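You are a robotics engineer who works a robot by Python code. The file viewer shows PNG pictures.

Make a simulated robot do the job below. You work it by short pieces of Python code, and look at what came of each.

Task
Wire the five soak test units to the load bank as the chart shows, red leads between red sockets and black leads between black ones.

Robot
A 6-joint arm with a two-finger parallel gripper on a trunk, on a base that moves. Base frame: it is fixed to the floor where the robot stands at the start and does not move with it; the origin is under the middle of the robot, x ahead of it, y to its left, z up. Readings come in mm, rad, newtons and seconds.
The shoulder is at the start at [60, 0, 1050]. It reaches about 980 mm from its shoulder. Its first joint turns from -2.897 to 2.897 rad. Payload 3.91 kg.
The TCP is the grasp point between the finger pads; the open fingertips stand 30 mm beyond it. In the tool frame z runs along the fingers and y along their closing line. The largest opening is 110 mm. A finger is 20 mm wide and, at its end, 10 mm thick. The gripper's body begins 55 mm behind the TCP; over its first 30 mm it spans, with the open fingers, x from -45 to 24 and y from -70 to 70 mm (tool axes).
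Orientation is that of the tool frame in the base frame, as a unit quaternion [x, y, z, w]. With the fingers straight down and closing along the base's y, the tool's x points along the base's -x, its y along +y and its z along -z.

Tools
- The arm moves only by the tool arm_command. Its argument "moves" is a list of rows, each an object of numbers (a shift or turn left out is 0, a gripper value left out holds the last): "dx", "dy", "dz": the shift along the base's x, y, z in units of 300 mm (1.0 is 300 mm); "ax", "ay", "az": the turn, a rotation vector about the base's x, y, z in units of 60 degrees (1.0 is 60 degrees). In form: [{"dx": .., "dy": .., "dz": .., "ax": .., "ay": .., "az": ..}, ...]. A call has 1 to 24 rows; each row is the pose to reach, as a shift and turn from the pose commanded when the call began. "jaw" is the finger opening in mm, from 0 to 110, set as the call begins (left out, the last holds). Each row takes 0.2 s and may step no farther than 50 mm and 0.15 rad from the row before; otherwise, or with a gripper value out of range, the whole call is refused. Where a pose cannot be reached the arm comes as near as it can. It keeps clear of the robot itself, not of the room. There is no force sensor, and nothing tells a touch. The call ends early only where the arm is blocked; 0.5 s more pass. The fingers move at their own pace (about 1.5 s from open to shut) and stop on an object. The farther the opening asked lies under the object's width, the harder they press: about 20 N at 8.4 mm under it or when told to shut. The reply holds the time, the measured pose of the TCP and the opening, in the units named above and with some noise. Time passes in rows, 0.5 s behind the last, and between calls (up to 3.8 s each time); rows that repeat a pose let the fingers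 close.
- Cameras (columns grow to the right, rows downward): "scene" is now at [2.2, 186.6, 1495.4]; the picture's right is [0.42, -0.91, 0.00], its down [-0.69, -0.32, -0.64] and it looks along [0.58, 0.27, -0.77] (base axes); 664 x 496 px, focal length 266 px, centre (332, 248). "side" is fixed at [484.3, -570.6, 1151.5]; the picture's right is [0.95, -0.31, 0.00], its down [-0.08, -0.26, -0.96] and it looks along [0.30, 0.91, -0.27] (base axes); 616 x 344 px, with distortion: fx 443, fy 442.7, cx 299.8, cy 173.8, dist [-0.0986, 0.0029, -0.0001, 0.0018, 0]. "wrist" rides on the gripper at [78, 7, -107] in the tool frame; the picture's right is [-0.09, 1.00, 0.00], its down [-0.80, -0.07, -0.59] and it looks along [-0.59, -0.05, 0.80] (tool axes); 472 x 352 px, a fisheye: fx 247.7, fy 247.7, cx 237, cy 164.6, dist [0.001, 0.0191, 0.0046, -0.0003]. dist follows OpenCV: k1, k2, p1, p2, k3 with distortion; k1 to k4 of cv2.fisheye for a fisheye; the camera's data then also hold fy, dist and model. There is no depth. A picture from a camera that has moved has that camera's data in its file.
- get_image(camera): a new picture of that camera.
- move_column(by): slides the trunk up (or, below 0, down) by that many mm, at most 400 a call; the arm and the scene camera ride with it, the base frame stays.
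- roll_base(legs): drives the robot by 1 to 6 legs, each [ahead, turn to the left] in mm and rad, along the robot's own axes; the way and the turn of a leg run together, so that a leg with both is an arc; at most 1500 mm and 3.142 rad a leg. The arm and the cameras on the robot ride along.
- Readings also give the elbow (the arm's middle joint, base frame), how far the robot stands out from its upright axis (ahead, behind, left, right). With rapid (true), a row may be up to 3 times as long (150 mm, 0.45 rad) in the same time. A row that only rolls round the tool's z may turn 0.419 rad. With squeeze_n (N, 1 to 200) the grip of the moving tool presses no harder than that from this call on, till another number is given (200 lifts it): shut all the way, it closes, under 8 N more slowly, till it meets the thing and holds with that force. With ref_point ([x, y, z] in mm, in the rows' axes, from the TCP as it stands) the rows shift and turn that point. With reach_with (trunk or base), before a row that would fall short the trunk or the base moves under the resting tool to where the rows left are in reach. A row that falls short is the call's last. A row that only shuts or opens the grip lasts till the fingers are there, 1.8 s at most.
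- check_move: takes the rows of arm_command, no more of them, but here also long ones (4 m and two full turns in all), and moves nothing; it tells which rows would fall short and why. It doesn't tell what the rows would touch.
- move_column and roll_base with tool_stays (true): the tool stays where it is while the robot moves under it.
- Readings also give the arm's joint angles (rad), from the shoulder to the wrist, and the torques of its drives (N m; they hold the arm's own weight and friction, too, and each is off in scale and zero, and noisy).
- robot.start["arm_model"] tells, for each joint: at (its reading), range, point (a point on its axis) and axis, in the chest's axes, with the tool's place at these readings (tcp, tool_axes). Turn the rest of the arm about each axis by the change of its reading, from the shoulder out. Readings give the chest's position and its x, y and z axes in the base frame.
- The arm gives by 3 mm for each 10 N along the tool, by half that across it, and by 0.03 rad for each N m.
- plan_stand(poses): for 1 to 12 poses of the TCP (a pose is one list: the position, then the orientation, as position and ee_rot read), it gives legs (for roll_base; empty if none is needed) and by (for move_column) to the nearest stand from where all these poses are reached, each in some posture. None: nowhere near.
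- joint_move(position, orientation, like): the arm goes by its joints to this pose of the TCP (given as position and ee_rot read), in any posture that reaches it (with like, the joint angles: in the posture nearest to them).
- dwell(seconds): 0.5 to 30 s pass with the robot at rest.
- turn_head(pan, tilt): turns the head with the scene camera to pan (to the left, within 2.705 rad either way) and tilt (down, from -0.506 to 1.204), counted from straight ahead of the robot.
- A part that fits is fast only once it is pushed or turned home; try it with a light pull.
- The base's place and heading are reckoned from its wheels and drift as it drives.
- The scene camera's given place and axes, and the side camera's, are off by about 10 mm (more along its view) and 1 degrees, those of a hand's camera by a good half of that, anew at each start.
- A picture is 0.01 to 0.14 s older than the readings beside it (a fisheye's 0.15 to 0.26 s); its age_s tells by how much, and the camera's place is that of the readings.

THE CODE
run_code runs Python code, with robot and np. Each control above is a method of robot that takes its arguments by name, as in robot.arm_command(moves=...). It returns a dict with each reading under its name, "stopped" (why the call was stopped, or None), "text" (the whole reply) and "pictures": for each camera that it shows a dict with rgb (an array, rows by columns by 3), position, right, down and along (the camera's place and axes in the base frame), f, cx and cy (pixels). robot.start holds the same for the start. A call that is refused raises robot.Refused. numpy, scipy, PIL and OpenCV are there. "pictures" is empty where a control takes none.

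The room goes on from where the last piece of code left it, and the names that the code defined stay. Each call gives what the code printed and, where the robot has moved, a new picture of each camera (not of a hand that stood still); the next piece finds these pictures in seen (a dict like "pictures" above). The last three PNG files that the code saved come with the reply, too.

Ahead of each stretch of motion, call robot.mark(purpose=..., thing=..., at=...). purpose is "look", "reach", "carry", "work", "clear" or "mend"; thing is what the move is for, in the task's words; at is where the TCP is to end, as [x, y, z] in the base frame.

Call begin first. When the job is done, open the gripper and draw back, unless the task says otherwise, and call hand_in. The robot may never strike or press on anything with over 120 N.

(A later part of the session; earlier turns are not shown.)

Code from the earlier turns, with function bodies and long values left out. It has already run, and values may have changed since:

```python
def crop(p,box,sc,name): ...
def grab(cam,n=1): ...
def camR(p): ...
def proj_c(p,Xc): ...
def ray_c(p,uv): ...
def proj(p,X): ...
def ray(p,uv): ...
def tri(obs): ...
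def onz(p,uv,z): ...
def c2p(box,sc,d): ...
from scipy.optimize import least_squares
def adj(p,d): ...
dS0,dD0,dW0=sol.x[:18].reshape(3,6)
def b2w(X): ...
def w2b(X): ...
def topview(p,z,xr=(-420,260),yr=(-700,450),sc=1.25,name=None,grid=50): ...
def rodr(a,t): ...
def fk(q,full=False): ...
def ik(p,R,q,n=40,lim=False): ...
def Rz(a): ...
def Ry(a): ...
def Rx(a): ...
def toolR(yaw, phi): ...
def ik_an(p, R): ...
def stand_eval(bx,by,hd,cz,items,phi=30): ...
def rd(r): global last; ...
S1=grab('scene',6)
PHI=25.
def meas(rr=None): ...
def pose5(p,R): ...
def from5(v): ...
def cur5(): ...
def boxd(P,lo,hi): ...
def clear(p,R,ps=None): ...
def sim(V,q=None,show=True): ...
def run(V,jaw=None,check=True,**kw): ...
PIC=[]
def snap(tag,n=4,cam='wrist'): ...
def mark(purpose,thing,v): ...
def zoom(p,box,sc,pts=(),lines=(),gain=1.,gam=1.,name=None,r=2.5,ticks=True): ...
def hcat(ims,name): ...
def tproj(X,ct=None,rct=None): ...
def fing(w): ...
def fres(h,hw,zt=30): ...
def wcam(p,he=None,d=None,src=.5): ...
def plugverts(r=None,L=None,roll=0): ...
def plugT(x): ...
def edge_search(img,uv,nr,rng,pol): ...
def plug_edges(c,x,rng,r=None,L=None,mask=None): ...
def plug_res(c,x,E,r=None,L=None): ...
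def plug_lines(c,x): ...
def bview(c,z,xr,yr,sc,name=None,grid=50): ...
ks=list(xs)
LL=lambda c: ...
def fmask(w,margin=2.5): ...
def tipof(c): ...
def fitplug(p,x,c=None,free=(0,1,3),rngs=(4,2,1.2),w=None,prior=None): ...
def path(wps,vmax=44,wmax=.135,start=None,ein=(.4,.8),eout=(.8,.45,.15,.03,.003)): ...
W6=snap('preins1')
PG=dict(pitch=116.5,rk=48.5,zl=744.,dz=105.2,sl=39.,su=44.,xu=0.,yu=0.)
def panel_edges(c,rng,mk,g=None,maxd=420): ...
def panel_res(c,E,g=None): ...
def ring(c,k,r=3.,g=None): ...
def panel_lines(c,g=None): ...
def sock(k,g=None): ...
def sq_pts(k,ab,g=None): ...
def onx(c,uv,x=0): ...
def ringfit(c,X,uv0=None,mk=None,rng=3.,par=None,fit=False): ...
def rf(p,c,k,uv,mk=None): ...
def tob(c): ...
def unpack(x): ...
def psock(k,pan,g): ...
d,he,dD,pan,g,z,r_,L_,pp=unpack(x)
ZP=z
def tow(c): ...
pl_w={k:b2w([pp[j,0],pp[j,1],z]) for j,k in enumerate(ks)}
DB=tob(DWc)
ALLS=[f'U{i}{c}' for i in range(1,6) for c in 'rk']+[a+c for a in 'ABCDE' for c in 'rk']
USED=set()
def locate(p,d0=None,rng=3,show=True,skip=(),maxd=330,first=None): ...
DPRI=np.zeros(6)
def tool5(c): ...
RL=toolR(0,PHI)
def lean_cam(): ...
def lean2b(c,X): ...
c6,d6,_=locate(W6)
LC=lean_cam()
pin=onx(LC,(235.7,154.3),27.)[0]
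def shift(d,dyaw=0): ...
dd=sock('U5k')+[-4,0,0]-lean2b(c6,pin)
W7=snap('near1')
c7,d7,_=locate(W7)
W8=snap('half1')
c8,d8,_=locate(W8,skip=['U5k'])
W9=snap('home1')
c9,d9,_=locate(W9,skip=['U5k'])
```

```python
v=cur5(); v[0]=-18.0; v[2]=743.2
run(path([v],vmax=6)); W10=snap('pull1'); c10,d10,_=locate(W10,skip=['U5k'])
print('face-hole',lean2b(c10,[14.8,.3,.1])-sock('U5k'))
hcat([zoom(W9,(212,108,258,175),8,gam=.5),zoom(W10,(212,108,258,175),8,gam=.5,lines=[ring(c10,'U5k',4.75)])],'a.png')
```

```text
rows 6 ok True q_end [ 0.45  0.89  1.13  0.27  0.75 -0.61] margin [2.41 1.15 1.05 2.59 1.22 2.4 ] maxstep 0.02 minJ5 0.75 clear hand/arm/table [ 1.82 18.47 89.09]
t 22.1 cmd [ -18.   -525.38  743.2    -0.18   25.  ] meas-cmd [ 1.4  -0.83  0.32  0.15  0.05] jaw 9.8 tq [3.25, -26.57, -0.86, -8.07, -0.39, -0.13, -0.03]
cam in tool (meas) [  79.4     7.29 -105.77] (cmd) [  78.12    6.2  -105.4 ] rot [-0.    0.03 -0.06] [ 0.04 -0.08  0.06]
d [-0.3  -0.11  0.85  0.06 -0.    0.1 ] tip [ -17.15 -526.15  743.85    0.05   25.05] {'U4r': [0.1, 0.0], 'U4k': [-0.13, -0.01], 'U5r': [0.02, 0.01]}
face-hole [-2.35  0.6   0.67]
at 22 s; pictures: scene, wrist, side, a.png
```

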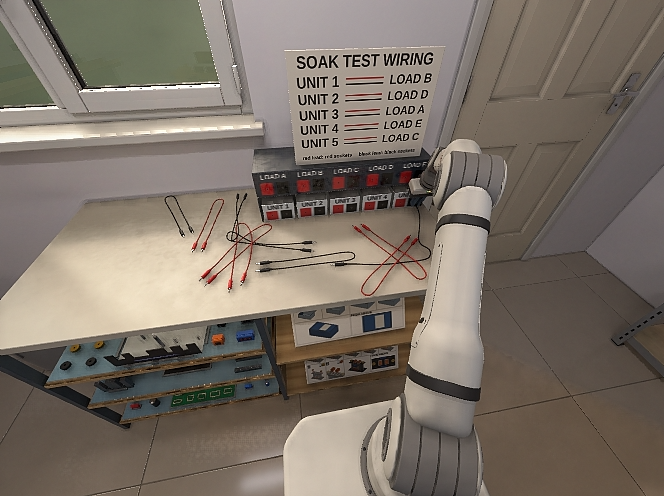

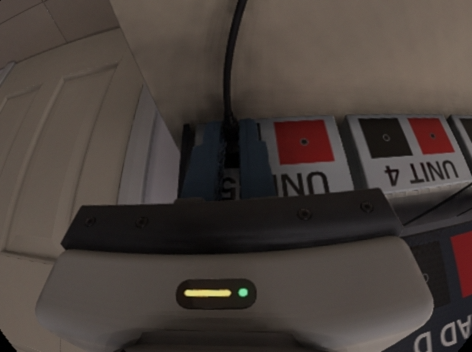

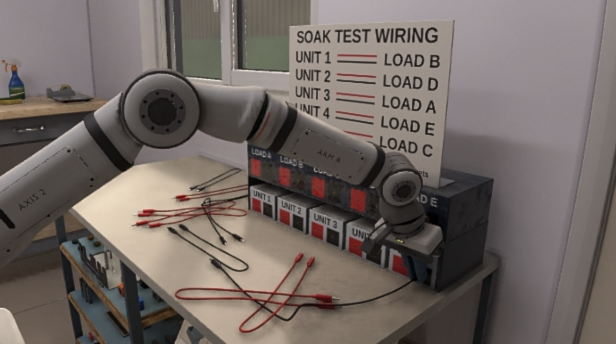

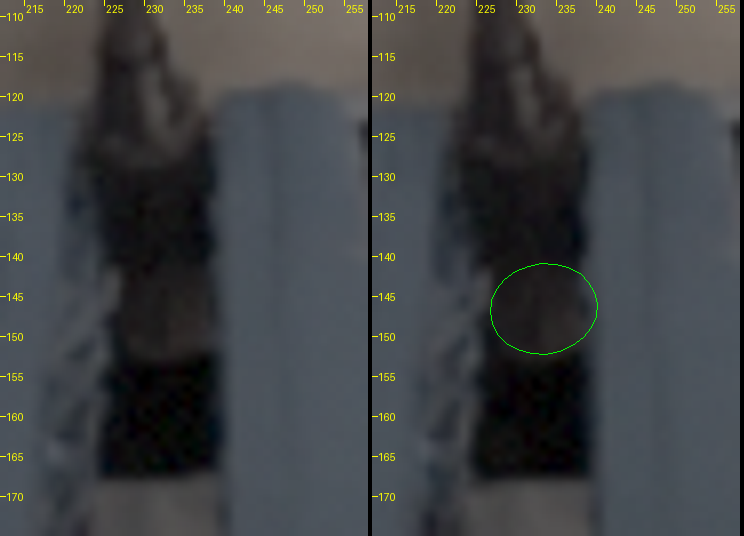

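```python
run(path([shift([-1.8,0,0])],vmax=6)); W11=snap('pull2'); c11,d11,_=locate(W11,skip=['U5k'])
print('face-hole',lean2b(c11,[14.8,.3,.1])-sock('U5k'))
```

```text
rows 4 ok True q_end [ 0.45  0.87  1.14  0.27  0.74 -0.61] margin [2.41 1.18 1.1  2.59 1.26 2.39] maxstep 0.01 minJ5 0.74 clear hand/arm/table [10.14 26.79 90.25]
t 23.0 cmd [ -19.8  -525.38  743.2    -0.18   25.  ] meas-cmd [ 2.13 -0.09 -1.22  0.06  0.3 ] jaw 9.8 tq [3.18, -26.37, -0.41, -6.77, -0.53, 0.61, -0.05]
cam in tool (meas) [  79.87    6.52 -108.1 ] (cmd) [  79.18    6.42 -105.67] rot [ 0.13 -0.   -0.06] [ 0.43 -0.04  0.02]
d [ 0.28 -0.47  1.26  0.03 -0.01  0.09] tip [ -18.24 -526.15  743.82   -0.05   25.38] {'U4r': [0.1, -0.01], 'U4k': [-0.16, 0.01], 'U5r': [0.03, 0.01]}
face-hole [-3.44  0.58  0.72]
at 23 s; pictures: scene, wrist, side
```

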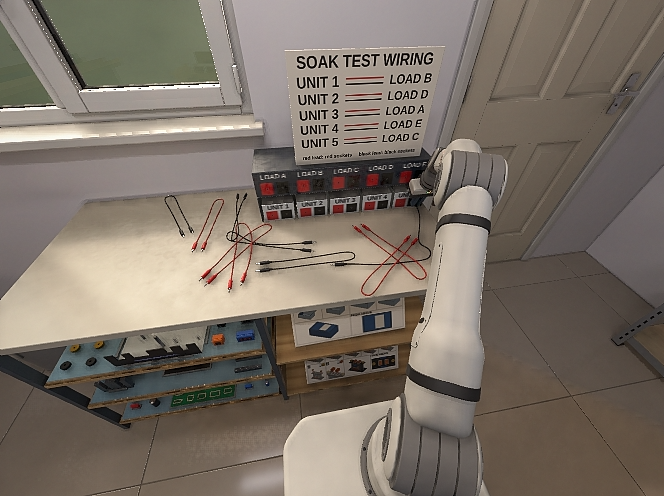

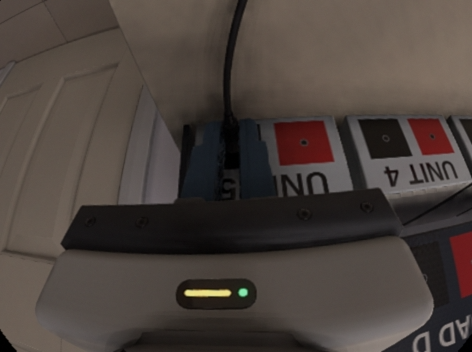

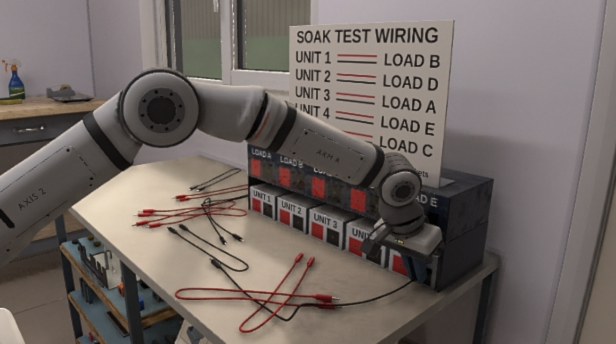

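```python
v=cur5(); v[0]=-8.0; v[2]=741.5
run(path([v],vmax=8)); W12=snap('home2'); c12,d12,_=locate(W12,skip=['U5k'])
print('face-hole',lean2b(c12,[14.8,.3,.1])-sock('U5k'))
hcat([zoom(W9,(212,108,258,175),8,gam=.5),zoom(W12,(212,108,258,175),8,gam=.5,lines=[ring(c12,'U5k',4.75)])],'a.png')
```

```text
rows 6 ok True q_end [ 0.44  0.91  1.08  0.26  0.77 -0.59] margin [2.41 1.15 1.05 2.59 1.24 2.39] maxstep 0.03 minJ5 0.74 clear hand/arm/table [ 0.   15.51 88.55]
t 24.3 cmd [  -8.   -525.38  741.5    -0.18   25.  ] meas-cmd [-9.31 -1.35  2.87  0.13 -1.12] jaw 9.8 tq [-2.74, -27.12, -1.0, -13.52, 1.3, -4.04, -0.01]
cam in tool (meas) [  77.78    6.97 -105.51] (cmd) [  82.35    5.15 -113.55] rot [ 0.03 -0.02 -0.15] [-1.09 -0.1  -0.11]
d [-0.47  0.43  0.29  0.03  0.    0.12] tip [ -17.22 -526.23  744.39    0.04   23.9 ] {'U4r': [0.09, -0.03], 'U4k': [-0.13, 0.03], 'U5r': [0.03, -0.01]}
face-hole [-2.43  0.53  0.91]
at 24 s; pictures: scene, wrist, side, a.png
```

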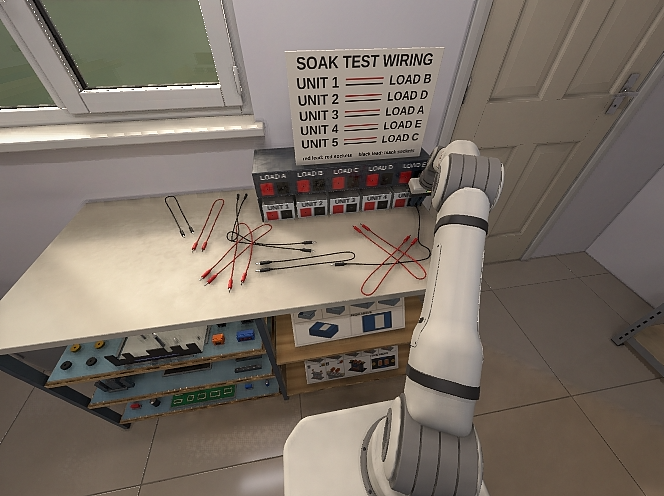

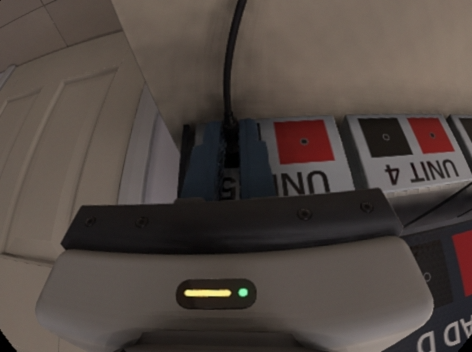

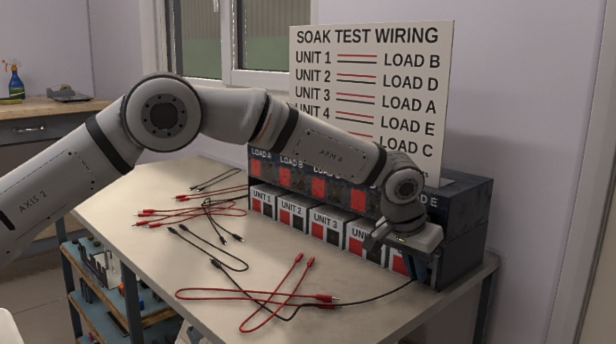

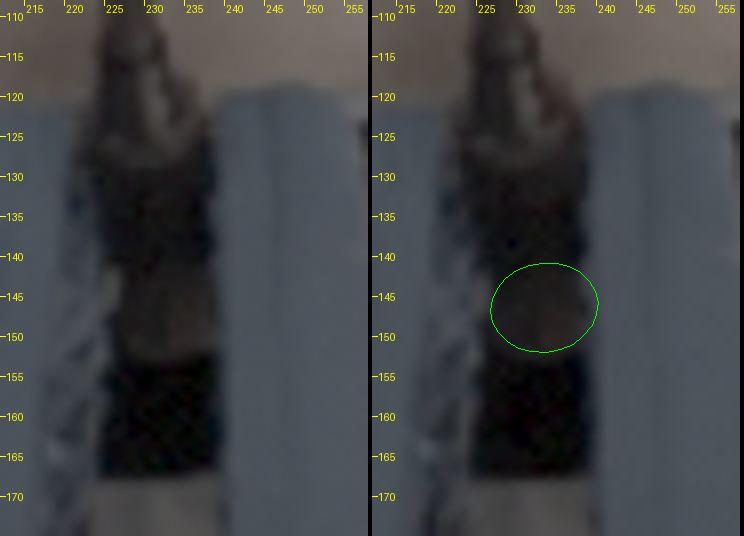

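```python
USED.add('U5k')
def side(n=4):
    p=grab('side',n); c=dict(DB); c['f32']=p['f32']; c['rgb']=p['rgb']; return c
DS=side()
def fitplug(c,x,free=(0,1,3),rngs=(3,2,1.2),mk=None):
    x=np.array(list(x)+[0]*(5-len(x)),float); free=list(free)
    for rng in rngs:
        E=plug_edges(c,x,rng,mask=mk)
        def res(y):
            xx=x.copy(); xx[free]=y; return plug_res(c,xx,E)/.3
        so=least_squares(res,x[free],loss='soft_l1'); x[free]=so.x
    return x,np.sqrt(np.mean(so.fun**2))*.3,len(so.fun)
# scene camera: tie to the sockets
def scene(n=3):
    p=grab('scene',n); c=tob(adj(p,dS1)); return c
SB=tob(adj(S1,dS0)); dS1=dS0
hs={}
for k in ['Ar','Br','Cr','Dr','U1r','U1k','U2r','U2k','U3r','U3k','U4r','U4k','U5r']: pass
SC=scene()
bview(DS,ZP,(-420,20),(-620,100),1.6,'a.png'); zoom(SC,(190,150,440,310),5,lines=[ring(SC,k,8) for k in ALLS],name='b.png');
```

```text
at 24 s; pictures: a.png, b.png
```

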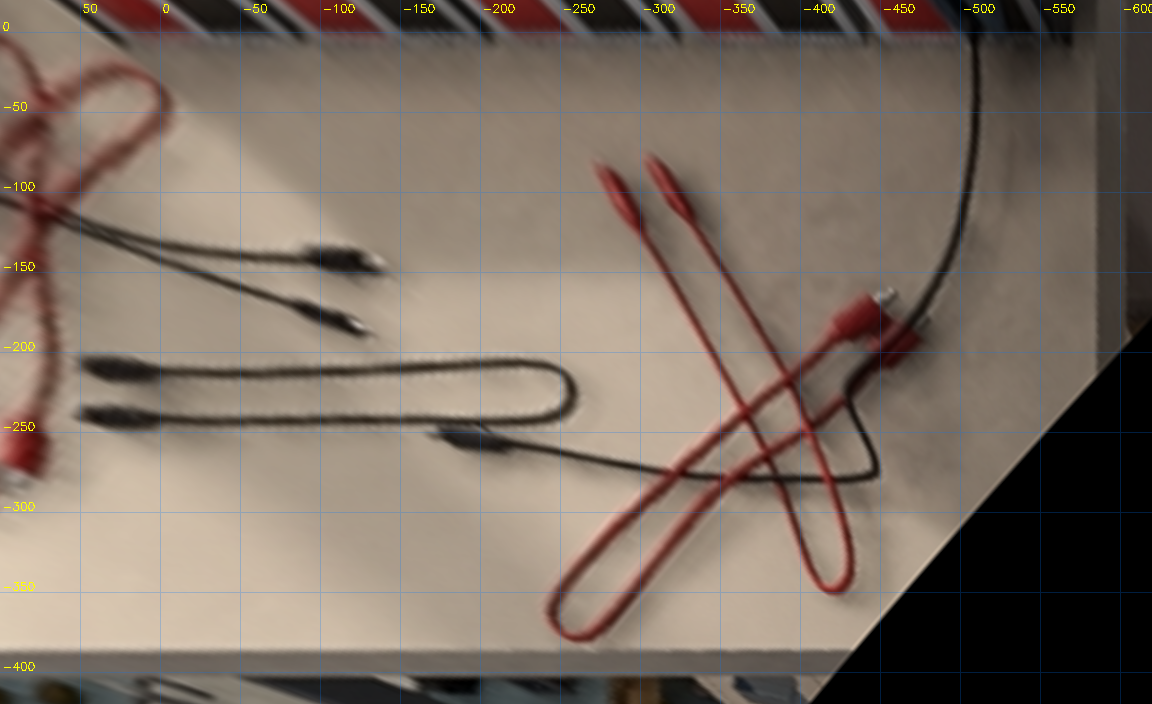

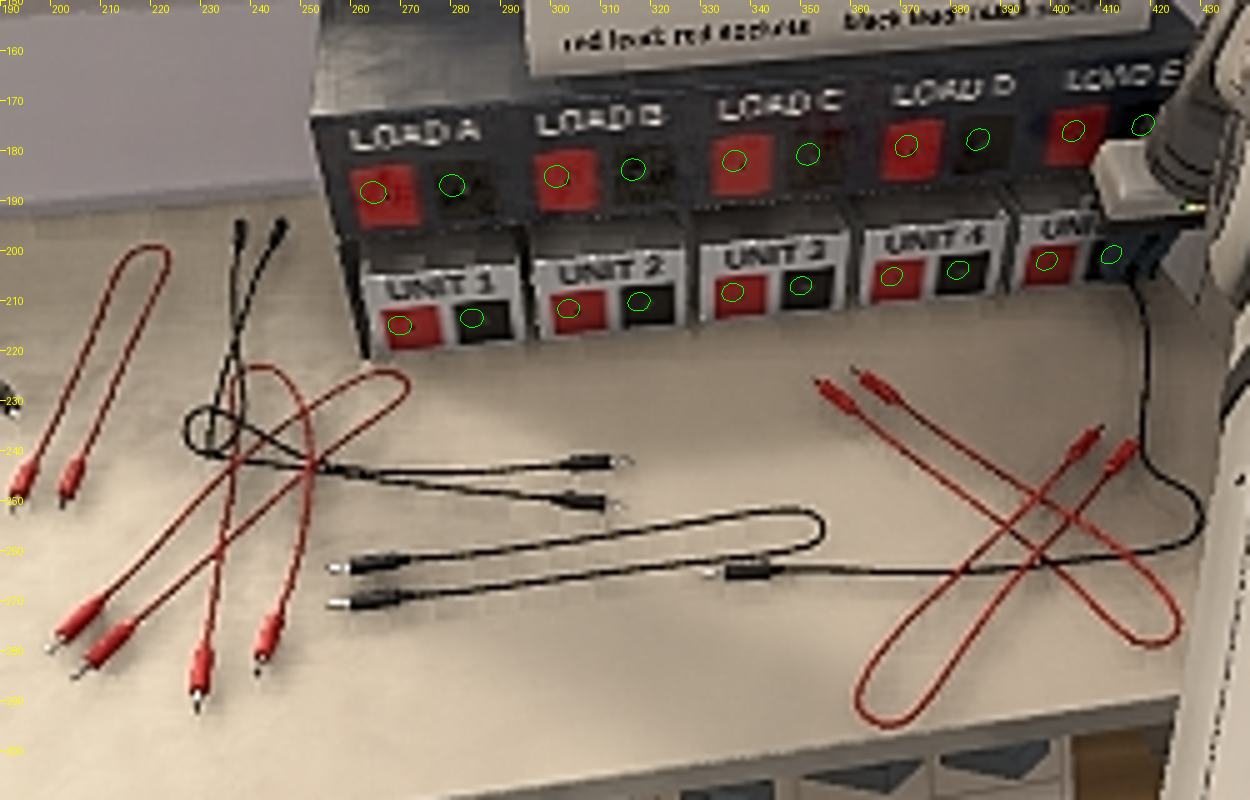

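```python
PG.update(wl=38.5,hl=36.5,wu=40.,hu=44.,ox=1.,ozl=-1.,ozu=0.)
def sq_pts(k,ab,g=None):
    g=g or PG; U=k[0]=='U'
    return sock(k,g)+[g['ox'],0,g['ozl'] if U else g['ozu']]+np.c_[np.zeros(len(ab)),np.array(ab)*([g['wl'],g['hl']] if U else [g['wu'],g['hu']])/2]
gk=['wl','hl','wu','hu','ox','ozl','ozu']; x=np.array([PG[k] for k in gk]); c6,_,_=locate(W6,show=False); cc=[c6,c7]
for rng in (3,1.5):
    g=dict(PG,**dict(zip(gk,x))); Es=[panel_edges(c,rng,fmask(9.8),g,330) for c in cc]
    so=least_squares(lambda x:np.concatenate([panel_res(c,E,dict(PG,**dict(zip(gk,x))))/.2 for c,E in zip(cc,Es)]),x,loss='soft_l1'); x=so.x
PG.update(zip(gk,x)); print(dict(zip(gk,x.round(2))),np.std(so.fun)*.2)
def calib_scene(p,d0,rngs=(3,2,1.2),extra=()):
    d=np.array(d0,float); b=tob(p)
    for rng in rngs:
        E=panel_edges(adj(b,d),rng,lambda u:np.ones(len(u),bool),None,2000)
        Ep=[(x,plug_edges(adj(b,d),x,rng)) for x in extra]
        so=least_squares(lambda e:np.concatenate([panel_res(adj(b,e),E)/.4,(e-d0)/[8,8,8,.01,.01,.01]]+[plug_res(adj(b,e),x,E_)/.4 for x,E_ in Ep]),d,loss='soft_l1',x_scale='jac'); d=so.x
    print('scene d',d*[1,1,1,57.3,57.3,57.3],np.std(so.fun)*.4,len(so.fun)); return d
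kp=[np.r_[w2b(pl_w[k]),pp[j,2]-.33] for j,k in enumerate(ks)]
dS1=calib_scene(S1,dS0,(3,2,1.2)); dS1=calib_scene(S1,dS1,(2,1.2),extra=kp[:2]+kp[3:]); SC=scene()
for nm,u in (('R5b',(416.6,238.7)),('R5a',(408.8,236.6))):
    x0=np.r_[onz(SC,u,ZP)[0],-52]; print(nm,x0,fitplug(SC,x0),fitplug(DS,x0))
```

```text
{'wl': np.float64(38.89), 'hl': np.float64(36.48), 'wu': np.float64(38.94), 'hu': np.float64(44.19), 'ox': np.float64(0.28), 'ozl': np.float64(-1.17), 'ozu': np.float64(-0.12)} 0.2500705465460553
scene d [ -1.88  16.72 -11.39  -0.07   0.44   0.83] 0.3936381307340694 577
scene d [ -2.92   6.46 -12.05  -0.67   0.52   0.77] 0.40256760683290543 632
R5b [-183.34 -470.55  724.58  -52.  ] (array([-185.54, -470.49,  724.58,  -49.23,    0.  ]), np.float64(0.5056695597750446), 14) (array([-187.12, -471.79,  724.58,  -46.33,    0.  ]), np.float64(0.5663640054012652), 29)
R5a [-168.97 -448.9   724.58  -52.  ] (array([-170.66, -448.1 ,  724.58,  -48.59,    0.  ]), np.float64(0.2199603005500824), 14) (array([-174.72, -451.17,  724.58,  -64.69,    0.  ]), np.float64(0.48634113947542457), 30)
at 24 s; pictures: none, as the robot has not moved
```

```python
GA=12.5
def gpose(x,h=0,ga=None):
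    a=np.radians(x[3]); ga=GA if ga is None else ga
    return np.array([x[0]-ga*np.cos(a),x[1]-ga*np.sin(a),ZP+h,x[3],PHI])
def release_to(tgt,via=(),jaw=19,thing='',up=(-22,0,42),**kw):
    v0=cur5(); a=v0.copy(); a[:3]+=up
    mark('clear',LASTTHING,a); run([v0],jaw=jaw,check=False)
    V=path([a]+list(via)+[tgt],**kw); g=np.array(tgt,float); g[2]=ZP; mark('reach',thing,g); run(V)
LASTTHING="black lead in unit 5"
v=cur5(); v[0]=-15.7; v[2]=743.0; run(path([v],vmax=12))
xp=[-186,-471,ZP,-50]
release_to(gpose(xp,38),via=[(-130,-490,800,-25,PHI)],thing='red lead for unit 5')
W=snap('pre2'); c=wcam(W); xp,e,n=fitplug(c,xp,mk=fmask(19),rngs=(6,3,1.5)); print(xp,e,n,tool5(c))
def finger_foot(x,w=19,h=0):
    g=gpose(x); R=Rz(np.radians(g[3])); 
    return [g[:3]+np.array([[-9,s_*w/2,-4+h],[9,s_*w/2,-4+h],[9,s_*(w/2+10),-4+h],[-9,s_*(w/2+10),-4+h],[-9,s_*w/2,-4+h]])@R.T for s_ in(1,-1)]
zoom(W,(150,20,310,135),6,lines=plug_lines(c,xp)+[proj(c,f) for f in finger_foot(xp)],gam=.7,name='a.png');
zoom(side(),(385,245,455,300),10,gam=.6,name='b.png');
```

```text
rows 5 ok True q_end [ 0.45  0.9   1.11  0.27  0.76 -0.6 ] margin [2.41 1.15 1.06 2.6  1.22 2.4 ] maxstep 0.02 minJ5 0.76 clear hand/arm/table [ 3.16 19.8  89.39]
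t 25.4 cmd [ -15.7  -525.38  743.     -0.18   25.  ] meas-cmd [-1.61 -1.39  1.17  0.27 -0.18] jaw 9.8 tq [2.58, -27.61, -0.95, -9.5, -0.1, -1.06, -0.07]
t 26.2 cmd [ -15.7  -525.38  743.     -0.18   25.  ] meas-cmd [-1.21 -0.96 -0.02  0.3  -0.15] jaw 18.7 tq [0.21, -27.02, -1.0, -8.19, 0.1, -0.63, 0.01]
rows 13 ok True q_end [ 0.32  0.44  1.89 -0.49  0.49  0.95] margin [2.4  1.17 0.68 2.37 1.22 2.05] maxstep 0.25 minJ5 0.49 clear hand/arm/table [ 12.14  28.79 104.75]
t 29.3 cmd [-194.03 -461.42  762.58  -50.     25.  ] meas-cmd [-1.55 -0.58  1.1   0.16  0.35] jaw 18.7 tq [0.85, -18.43, -0.71, -7.07, -0.12, -0.47, -0.12]
cam in tool (meas) [  77.55    6.13 -104.9 ] (cmd) [  78.42    4.29 -105.67] rot [-0.11 -0.11 -0.01] [ 0.23 -0.26  0.08]
[-185.96 -469.49  724.58  -47.24    0.  ] 0.2695260005554321 61 [-195.34 -462.71  763.05  -49.79   25.29]
at 29 s; pictures: scene, wrist, side, a.png, b.png
```

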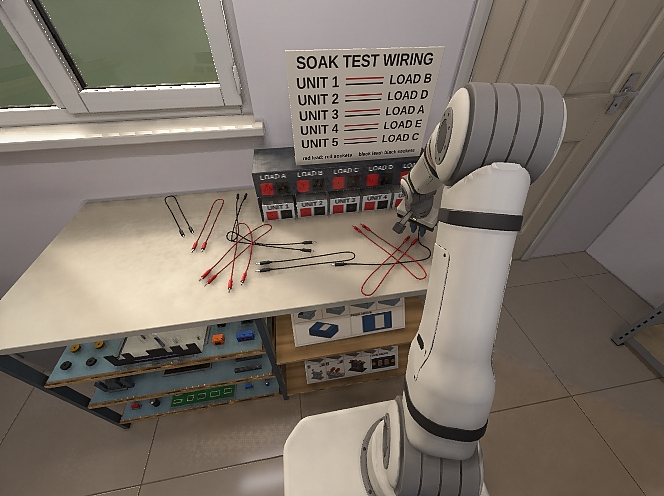

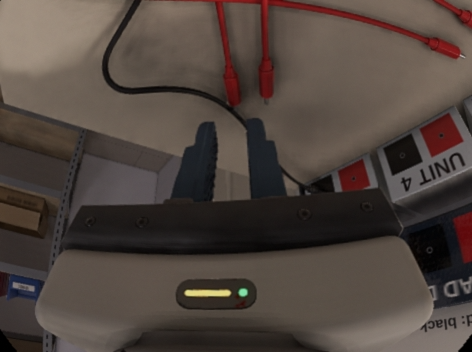

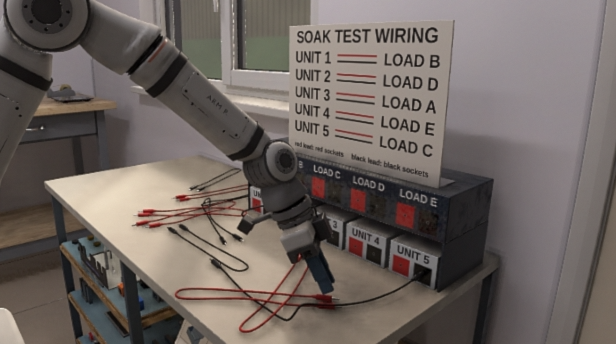

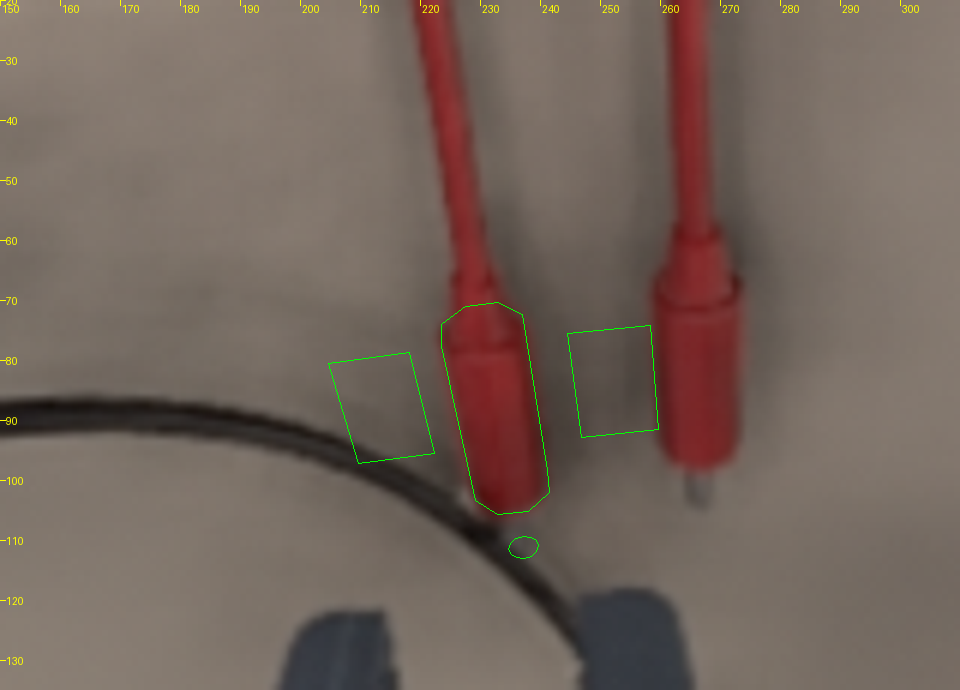

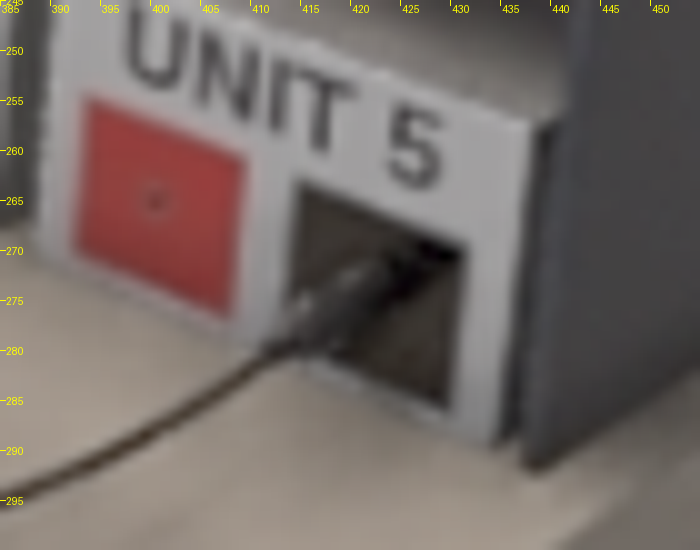

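```python
xa=np.r_[onz(c,(266.4,98),ZP+4.7)[0][:2],ZP,-52]; xa,e,n=fitplug(c,xa,mk=fmask(19),rngs=(4,2,1.2)); print(xa,e,n)
print(fitplug(c,xa,free=(0,1,3,4),mk=fmask(19),rngs=(2,1.2)))
zoom(W,(200,40,310,125),7,lines=plug_lines(c,xa)+[proj(c,f) for f in finger_foot(xa)],gam=.7,name='a.png');
print(tool5(c)-cur5())
```

```text
[-171.33 -449.89  724.58  -48.91    0.  ] 0.39503156838682274 63
(array([-171.58, -449.54,  724.58,  -48.26,   -3.38]), np.float64(0.3331534205188765), 61)
[-1.3  -1.28  0.46  0.21  0.29]
at 29 s; pictures: a.png
```

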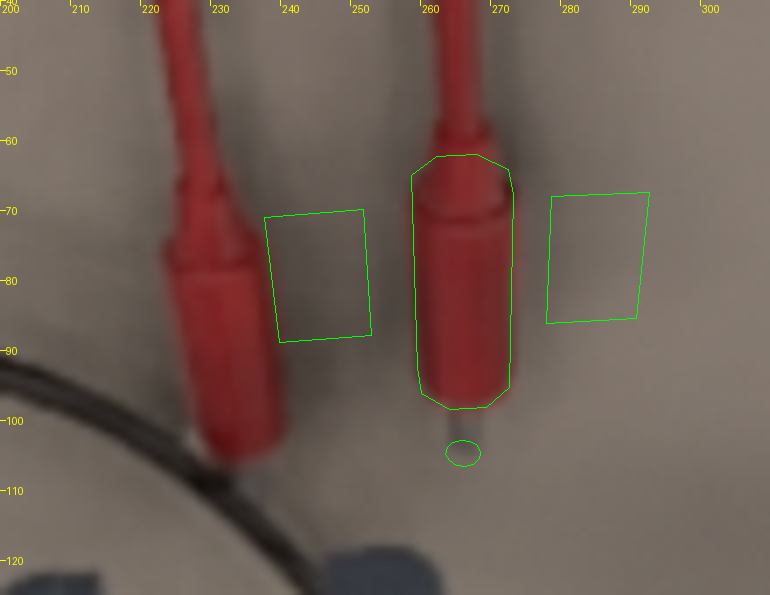

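```python
def b2lean(c,X): return (np.asarray(X)-tipof(c))@c['tool'][1]@RL.T
def descend(xp,c,lat=0,zc=721.5,ga=None,jaw=None,close=True):
    global WG,WC,xg
    off=tool5(c)-cur5(); g=gpose(xp,0,ga); a=np.radians(g[3]); g[:2]+=lat*np.array([-np.sin(a),np.cos(a)]); g[:2]-=off[:2]; g[2]=zc
    m=g.copy(); m[2]+=16
    run(path([m,g],vmax=20),jaw=jaw); WG=snap('down'); cg=wcam(WG)
    xg,e,n=fitplug(cg,xp[:4],mk=fmask(last['gripper_width'],1.5),rngs=(4,2,1.2)); l=b2lean(cg,xg[:3])
    print('tip',tool5(cg),'plug',xg,'rms %.2f'%e,n,'in hand',l,'dyaw %.1f'%((xg[3]-tool5(cg)[3]+180)%360-180))
    ims=[zoom(WG,(200,100,270,170),7,lines=plug_lines(cg,xg),gam=.6)]
    if close and abs(l[1])<3.6 and 9<l[0]<18:
        run([cur5()],jaw=0,check=False); WC=snap('closed'); ims.append(zoom(WC,(200,100,270,170),7,lines=plug_lines(cg,xg),gam=.6))
    hcat(ims,'a.png'); return cg
cg=descend(xa,c,lat=1.2)
```

```text
rows 8 ok True q_end [ 0.27  0.52  1.89 -0.59  0.43  1.09] margin [2.54 1.54 0.67 2.27 1.52 1.91] maxstep 0.04 minJ5 0.43 clear hand/arm/table [133.9  162.39  68.55]
t 30.9 cmd [-177.34 -438.4   721.5   -48.91   25.  ] meas-cmd [-1.16 -1.73  2.11 -0.26  0.01] jaw 19.0 tq [0.22, -16.82, -0.82, -5.75, -0.09, -0.42, 0.06]
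cam in tool (meas) [  77.01    6.79 -106.19] (cmd) [  75.61    5.   -107.87] rot [ 0.03 -0.2  -0.05] [ 0.03 -0.08 -0.36]
tip [-177.85 -440.61  723.83  -49.09   25.03] plug [-172.06 -449.9   724.58  -50.59    0.  ] rms 1.12 53 in hand [10.82 -1.7   0.76] dyaw -1.5
t 31.7 cmd [-177.34 -438.4   721.5   -48.91   25.  ] meas-cmd [-1.39 -1.93  2.14  0.08  0.14] jaw 9.3 tq [-0.51, -16.02, -0.62, -5.55, 0.01, -0.67, 0.08]
cam in tool (meas) [  77.39    7.09 -107.2 ] (cmd) [  76.32    4.33 -108.75] rot [ 0.05  0.11 -0.1 ] [ 0.17 -0.04 -0.22]
at 32 s; pictures: scene, wrist, side, a.png
```

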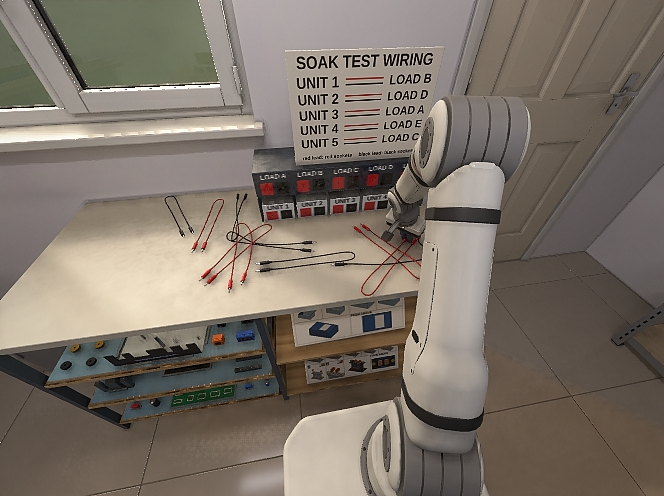

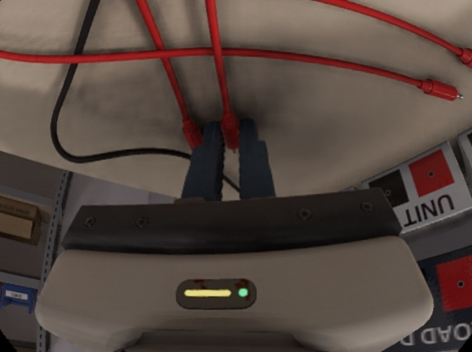

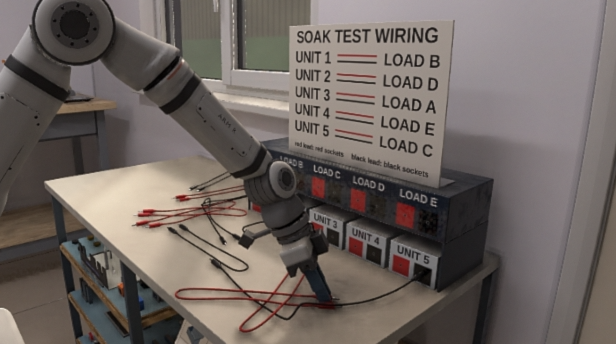

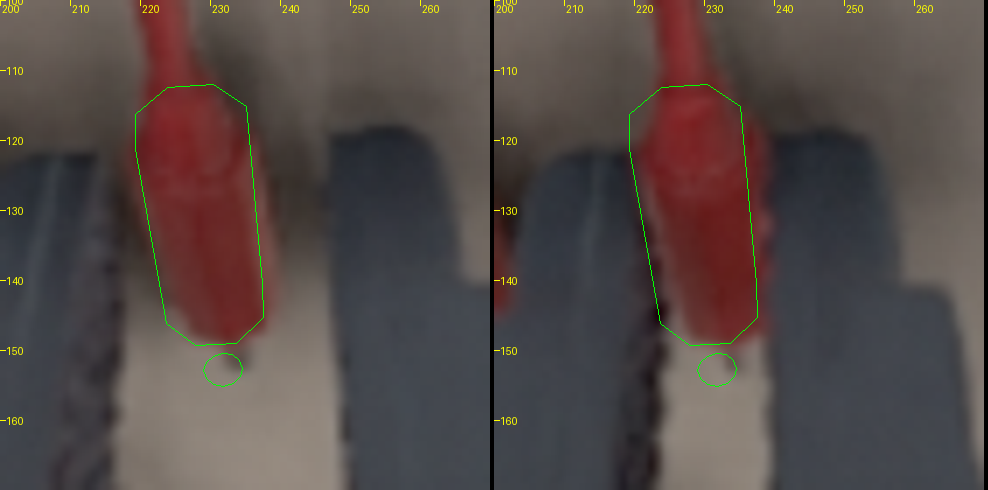

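```python
OFF=np.array([-1.6,-1.3,.9])
def preins(k,pin=(25.5,0,0),gap=12): return np.r_[sock(k)-[gap,0,0]-np.array(pin)-OFF+[0,0,1.5],0,PHI]
def sname(k): return ('unit %s'%k[1] if k[0]=='U' else 'load %s'%k[0])+("'s red socket" if k[-1]=='r' else "'s black socket")
def carry(k,via,**kw):
    global W,c,LASTTHING
    t=preins(k); LASTTHING=('red' if k[-1]=='r' else 'black')+' lead to '+sname(k)
    mark('carry',LASTTHING,np.r_[sock(k)-[15,0,0],0,PHI]); run(path(list(via)+[t],**kw)); W=snap('preins '+k); c,d,h=locate(W)
    hcat([zoom(WC,(212,108,258,175),9,gam=.55),zoom(W,(212,108,258,175),9,gam=.55),zoom(W,(170,90,300,205),5.2,gam=.6,lines=[ring(c,k,5)])],'a.png')
v=cur5(); a=v+[4,-4,28,4,0]
carry('U5r',[a,(-105,-468,770,-15,PHI)])
```

```text
rows 11 ok True q_end [ 0.39  0.78  1.33  0.27  0.65 -0.57] margin [2.47 1.28 0.68 2.27 1.36 1.91] maxstep 0.29 minJ5 0.43 clear hand/arm/table [26.84 43.41 85.63]
t 34.1 cmd [ -35.9  -474.48  743.9    -0.     25.  ] meas-cmd [-1.99  0.13  0.89  0.03 -0.12] jaw 9.2 tq [0.38, -24.81, -0.7, -8.41, -0.01, -0.58, -0.02]
cam in tool (meas) [  78.24    5.83 -105.26] (cmd) [  79.37    5.54 -107.09] rot [ 0.06  0.06 -0.05] [-0.09 -0.06 -0.21]
d [-0.52  0.07  1.09 -0.03 -0.01  0.03] tip [ -37.99 -474.95  745.42    0.02   24.91] {'U3k': [-0.05, 0.01], 'U4r': [0.26, -0.06], 'U4k': [-0.08, 0.05]}
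at 34 s; pictures: scene, wrist, side, a.png
```

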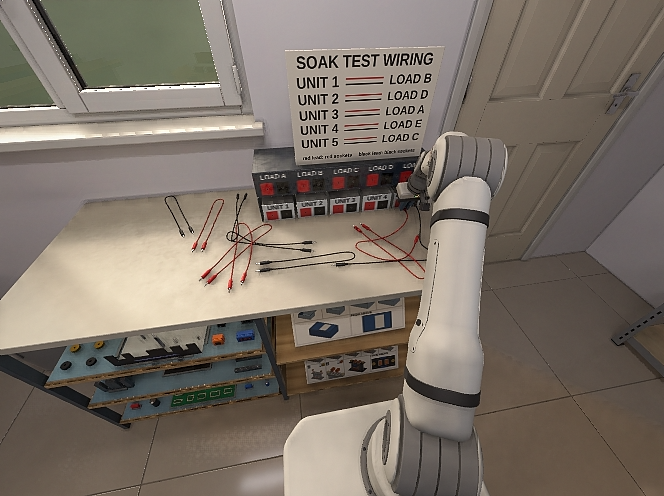

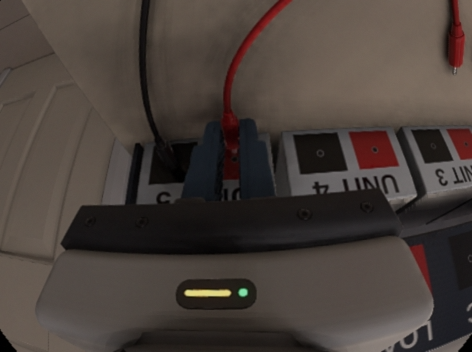

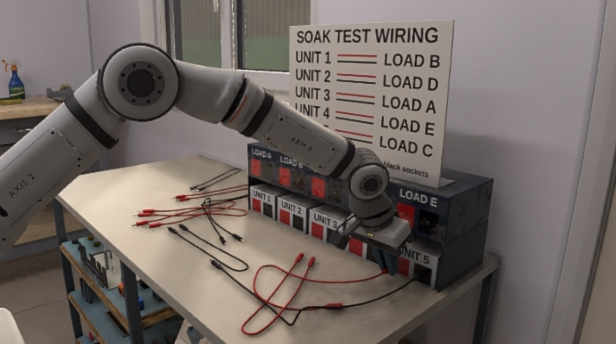

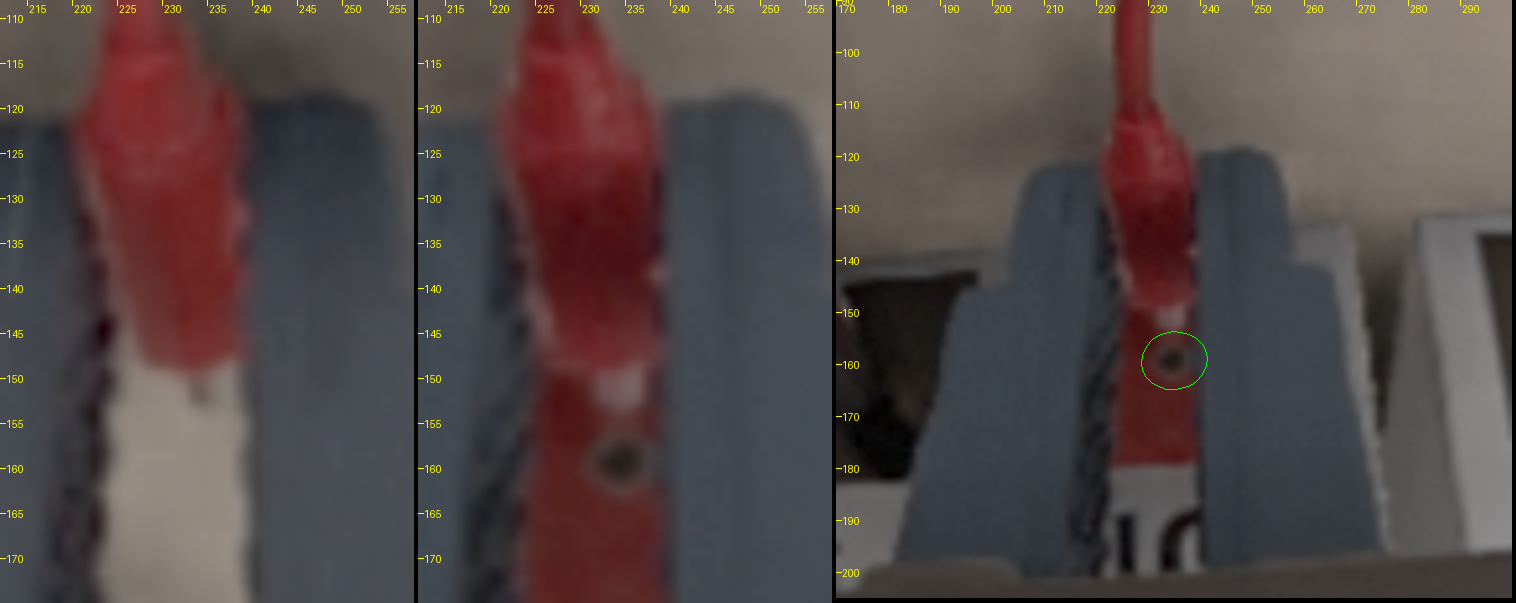

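```python
def locate(p,d0=None,rng=3,show=True,skip=(),maxd=330,tgt=None,vmin=None):
    d=np.zeros(6) if d0 is None else np.array(d0,float); mk=fmask(p['last']['gripper_width'],1.); mk0=fmask(p['last']['gripper_width'],0.5)
    for it in range(2):
        c=wcam(p,None,d); h={}
        for k in ALLS:
            if k in USED or k in skip or np.linalg.norm(sock(k)-c['position'])>maxd: continue
            if k==tgt:
                r=ringfit(c,sock(k),mk=lambda u:mk0(u)&(u[...,1]>vmin),rng=2 if it==0 else 1) if proj(c,sock(k))[0,0]<238 else None
            else:
                if mk(ring(c,k,3.5)).mean()<.95: continue
                r=ringfit(c,sock(k),mk=mk,rng=rng if it==0 else 1)
            if r is not None and r[2]>12 and r[1]<.09*r[2]+1: h[k]=r[0]
        if not h: print('no rings'); return c,d,h
        X=np.array([sock(k) for k in h]); U=np.array(list(h.values()))
        so=least_squares(lambda d:np.r_[(proj(wcam(p,None,d),X)-U).ravel()/.13,(d-DPRI)/[1.2,1.2,1.2,.003,.003,.003]],d,loss='soft_l1',x_scale='jac'); d=so.x
    c=wcam(p,None,d); p['holes']=h; p['d']=d
    if show: print('d',d*[1,1,1,57.3,57.3,57.3],'tip',tool5(c),{k:(proj(c,sock(k))[0]-u).round(2).tolist() for k,u in h.items()})
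    return c,d,h
INS=[]
def qsnap(tag):
    p=grab('wrist',3); p['tag']=tag; p['last']=dict(last); PIC.append(p); return p
def insert(k,uv,h,bias=(0,0),over=5.5):
    global W,c,OFF,WH,WP,WM,pin
    c,d,hh=locate(W,tgt=k,vmin=uv[1]+3.6); pin=onz(LC,uv,h)[0]; OFF=tipof(c)-cur5()[:3]; t5=last['joint torques'][5]
    e=sock(k)-lean2b(c,pin)+[0,bias[0],bias[1]]; dy=-tool5(c)[3]; print('pin',pin,'to go',e,'OFF',OFF)
    mark('work',LASTTHING,shift(e+[11,0,0]))
    v0=cur5(); run(path([shift(e+[-5,0,.3],dy),shift(e+[-2,0,0],dy),shift(e+[4,0,-.3],dy)],vmax=7,eout=(.6,.2,.02))); WM=qsnap('half '+k); cm,dm,_=locate(WM,d,skip=[k],show=False)
    r1=lean2b(cm,pin)-sock(k); dt=last['joint torques'][5]-t5; print('half: pin-hole',r1,'dtq5 %.2f'%dt)
    ims=[zoom(W,(214,108,254,175),8,gam=.55,pts=[uv],lines=[ring(c,k,3.45)]),zoom(WM,(214,108,254,175),8,gam=.55,pts=[uv],lines=[ring(cm,k,3.45)])]
    if r1[0]<.6 or dt<-1.9: print('NOT IN'); hcat(ims,'a.png'); return False
    run(path([shift([10.9-4+over,0,-.3])],vmax=7,eout=(.6,.2,.02))); WH=qsnap('home '+k); ch,dh,_=locate(WH,dm,skip=[k],show=False)
    r2=lean2b(ch,pin)-sock(k); dt=last['joint torques'][5]-t5; print('home: pin-hole',r2,'dtq5 %.2f'%dt)
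    ims.append(zoom(WH,(214,108,254,175),8,gam=.55,lines=[ring(ch,k,4.75)]))
    if dt>-1.7: print('NO STOP YET'); hcat(ims,'a.png'); return False
    v=cur5(); v[0]=tipof(ch)[0]-OFF[0]-2.6; v[2]=tipof(ch)[2]-OFF[2]-.3
    run(path([v],vmax=8,eout=(.6,.2,.02))); WP=qsnap('pull '+k); cp,dp,_=locate(WP,dh,skip=[k],show=False)
    r3=lean2b(cp,pin)-sock(k); print('pull: pin-hole',r3,'dtq5 %.2f'%(last['joint torques'][5]-t5))
    ims.append(zoom(WP,(214,108,254,175),8,gam=.55,lines=[ring(cp,k,4.75)])); hcat(ims,'a.png')
    INS.append((k,uv,h,pin,r1,r2,r3)); USED.add(k); return True
insert('U5r',(234.4,150.9),-.1)
```

```text
d [-0.52  0.07  1.09 -0.03 -0.01  0.03] tip [ -37.99 -474.95  745.42    0.02   24.91] {'U3k': [-0.05, 0.01], 'U4r': [0.26, -0.06], 'U4k': [-0.08, 0.05]}
pin [22.32 -0.08 -0.1 ] to go [15.67 -0.75 -1.99] OFF [-2.09 -0.47  1.53]
rows 6 ok True q_end [ 0.38  0.83  1.24  0.25  0.68 -0.54] margin [2.47 1.23 1.2  2.59 1.33 2.43] maxstep 0.03 minJ5 0.65 clear hand/arm/table [ 7.16 23.74 88.66]
t 35.4 cmd [ -16.23 -475.23  741.6    -0.02   25.  ] meas-cmd [-2.68 -1.5   1.31  0.18 -0.46] jaw 9.2 tq [0.81, -25.68, -0.74, -9.91, 0.12, -1.59, 0.02]
half: pin-hole [ 2.15 -0.17  0.01] dtq5 -1.01
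rows 5 ok True q_end [ 0.37  0.86  1.18  0.24  0.71 -0.52] margin [2.48 1.2  1.14 2.61 1.3  2.46] maxstep 0.02 minJ5 0.69 clear hand/arm/table [ 0.   11.34 88.36]
t 36.5 cmd [  -3.83 -475.23  741.3    -0.02   25.  ] meas-cmd [-9.1   0.43  1.13  0.14 -1.29] jaw 9.2 tq [-2.56, -26.64, -0.81, -13.47, 1.07, -3.82, 0.01]
home: pin-hole [ 9.13 -0.16 -0.2 ] dtq5 -3.24
rows 5 ok True q_end [ 0.38  0.84  1.22  0.25  0.69 -0.54] margin [2.48 1.2  1.14 2.62 1.27 2.47] maxstep 0.02 minJ5 0.69 clear hand/arm/table [ 0.   13.29 88.47]
t 37.6 cmd [ -13.7  -475.23  741.85   -0.02   25.  ] meas-cmd [0.97 0.42 0.41 0.2  0.25] jaw 9.2 tq [3.22, -24.88, -0.59, -7.23, -0.38, -0.01, -0.04]
pull: pin-hole [ 9.21 -0.18  0.12] dtq5 0.57
at 38 s; pictures: scene, wrist, side, a.png
```

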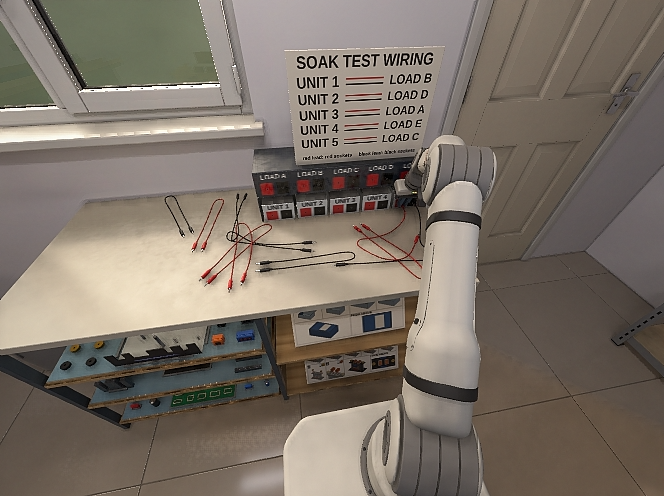

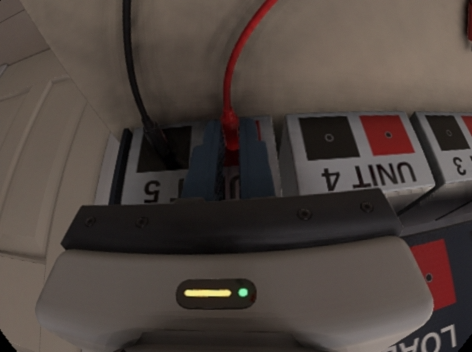

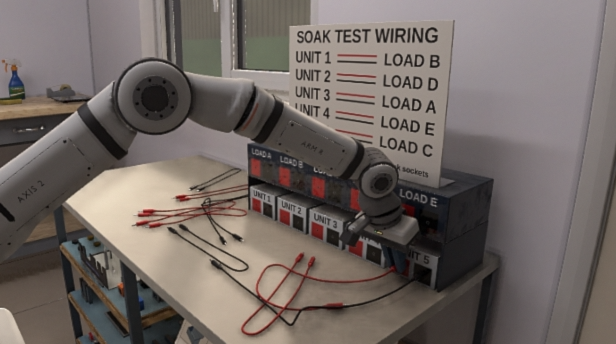

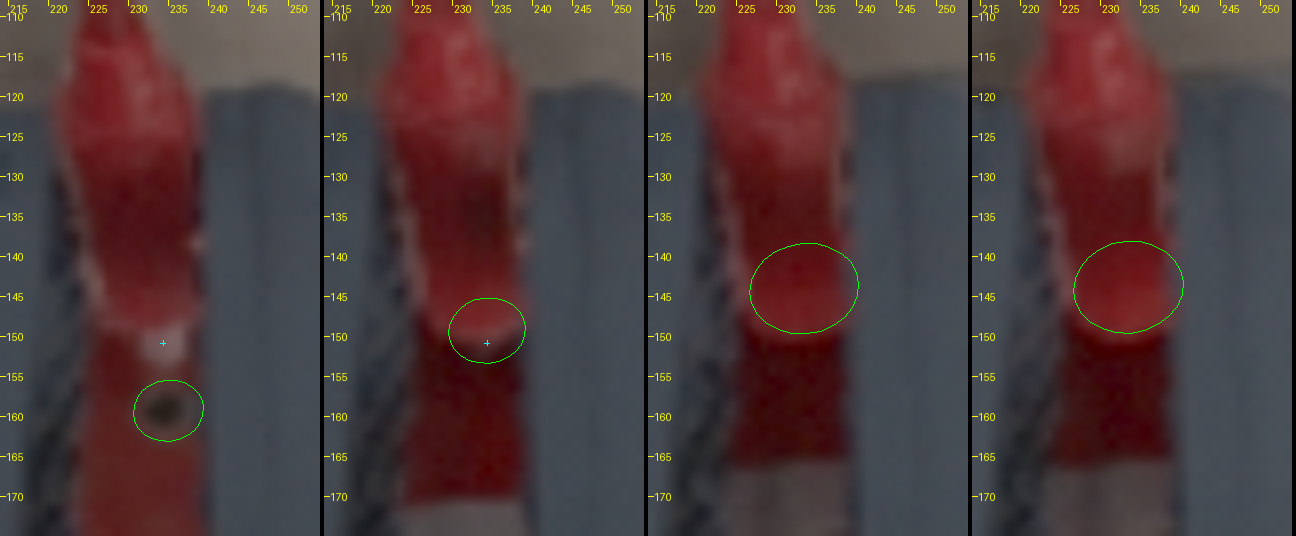

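```python
def overview(xr=(-400,30),yr=(-590,330),sc=1.5,box=None,wbox=None):
    global SC,DS
    SC=scene(); DS=side(3)
    bview(SC,ZP,xr,yr,sc,'b.png'); 
    if box: zoom(DS,box,4.5,name='c.png',ticks=False)
overview(box=(120,190,440,344))
```

```text
at 38 s; pictures: b.png, c.png
```

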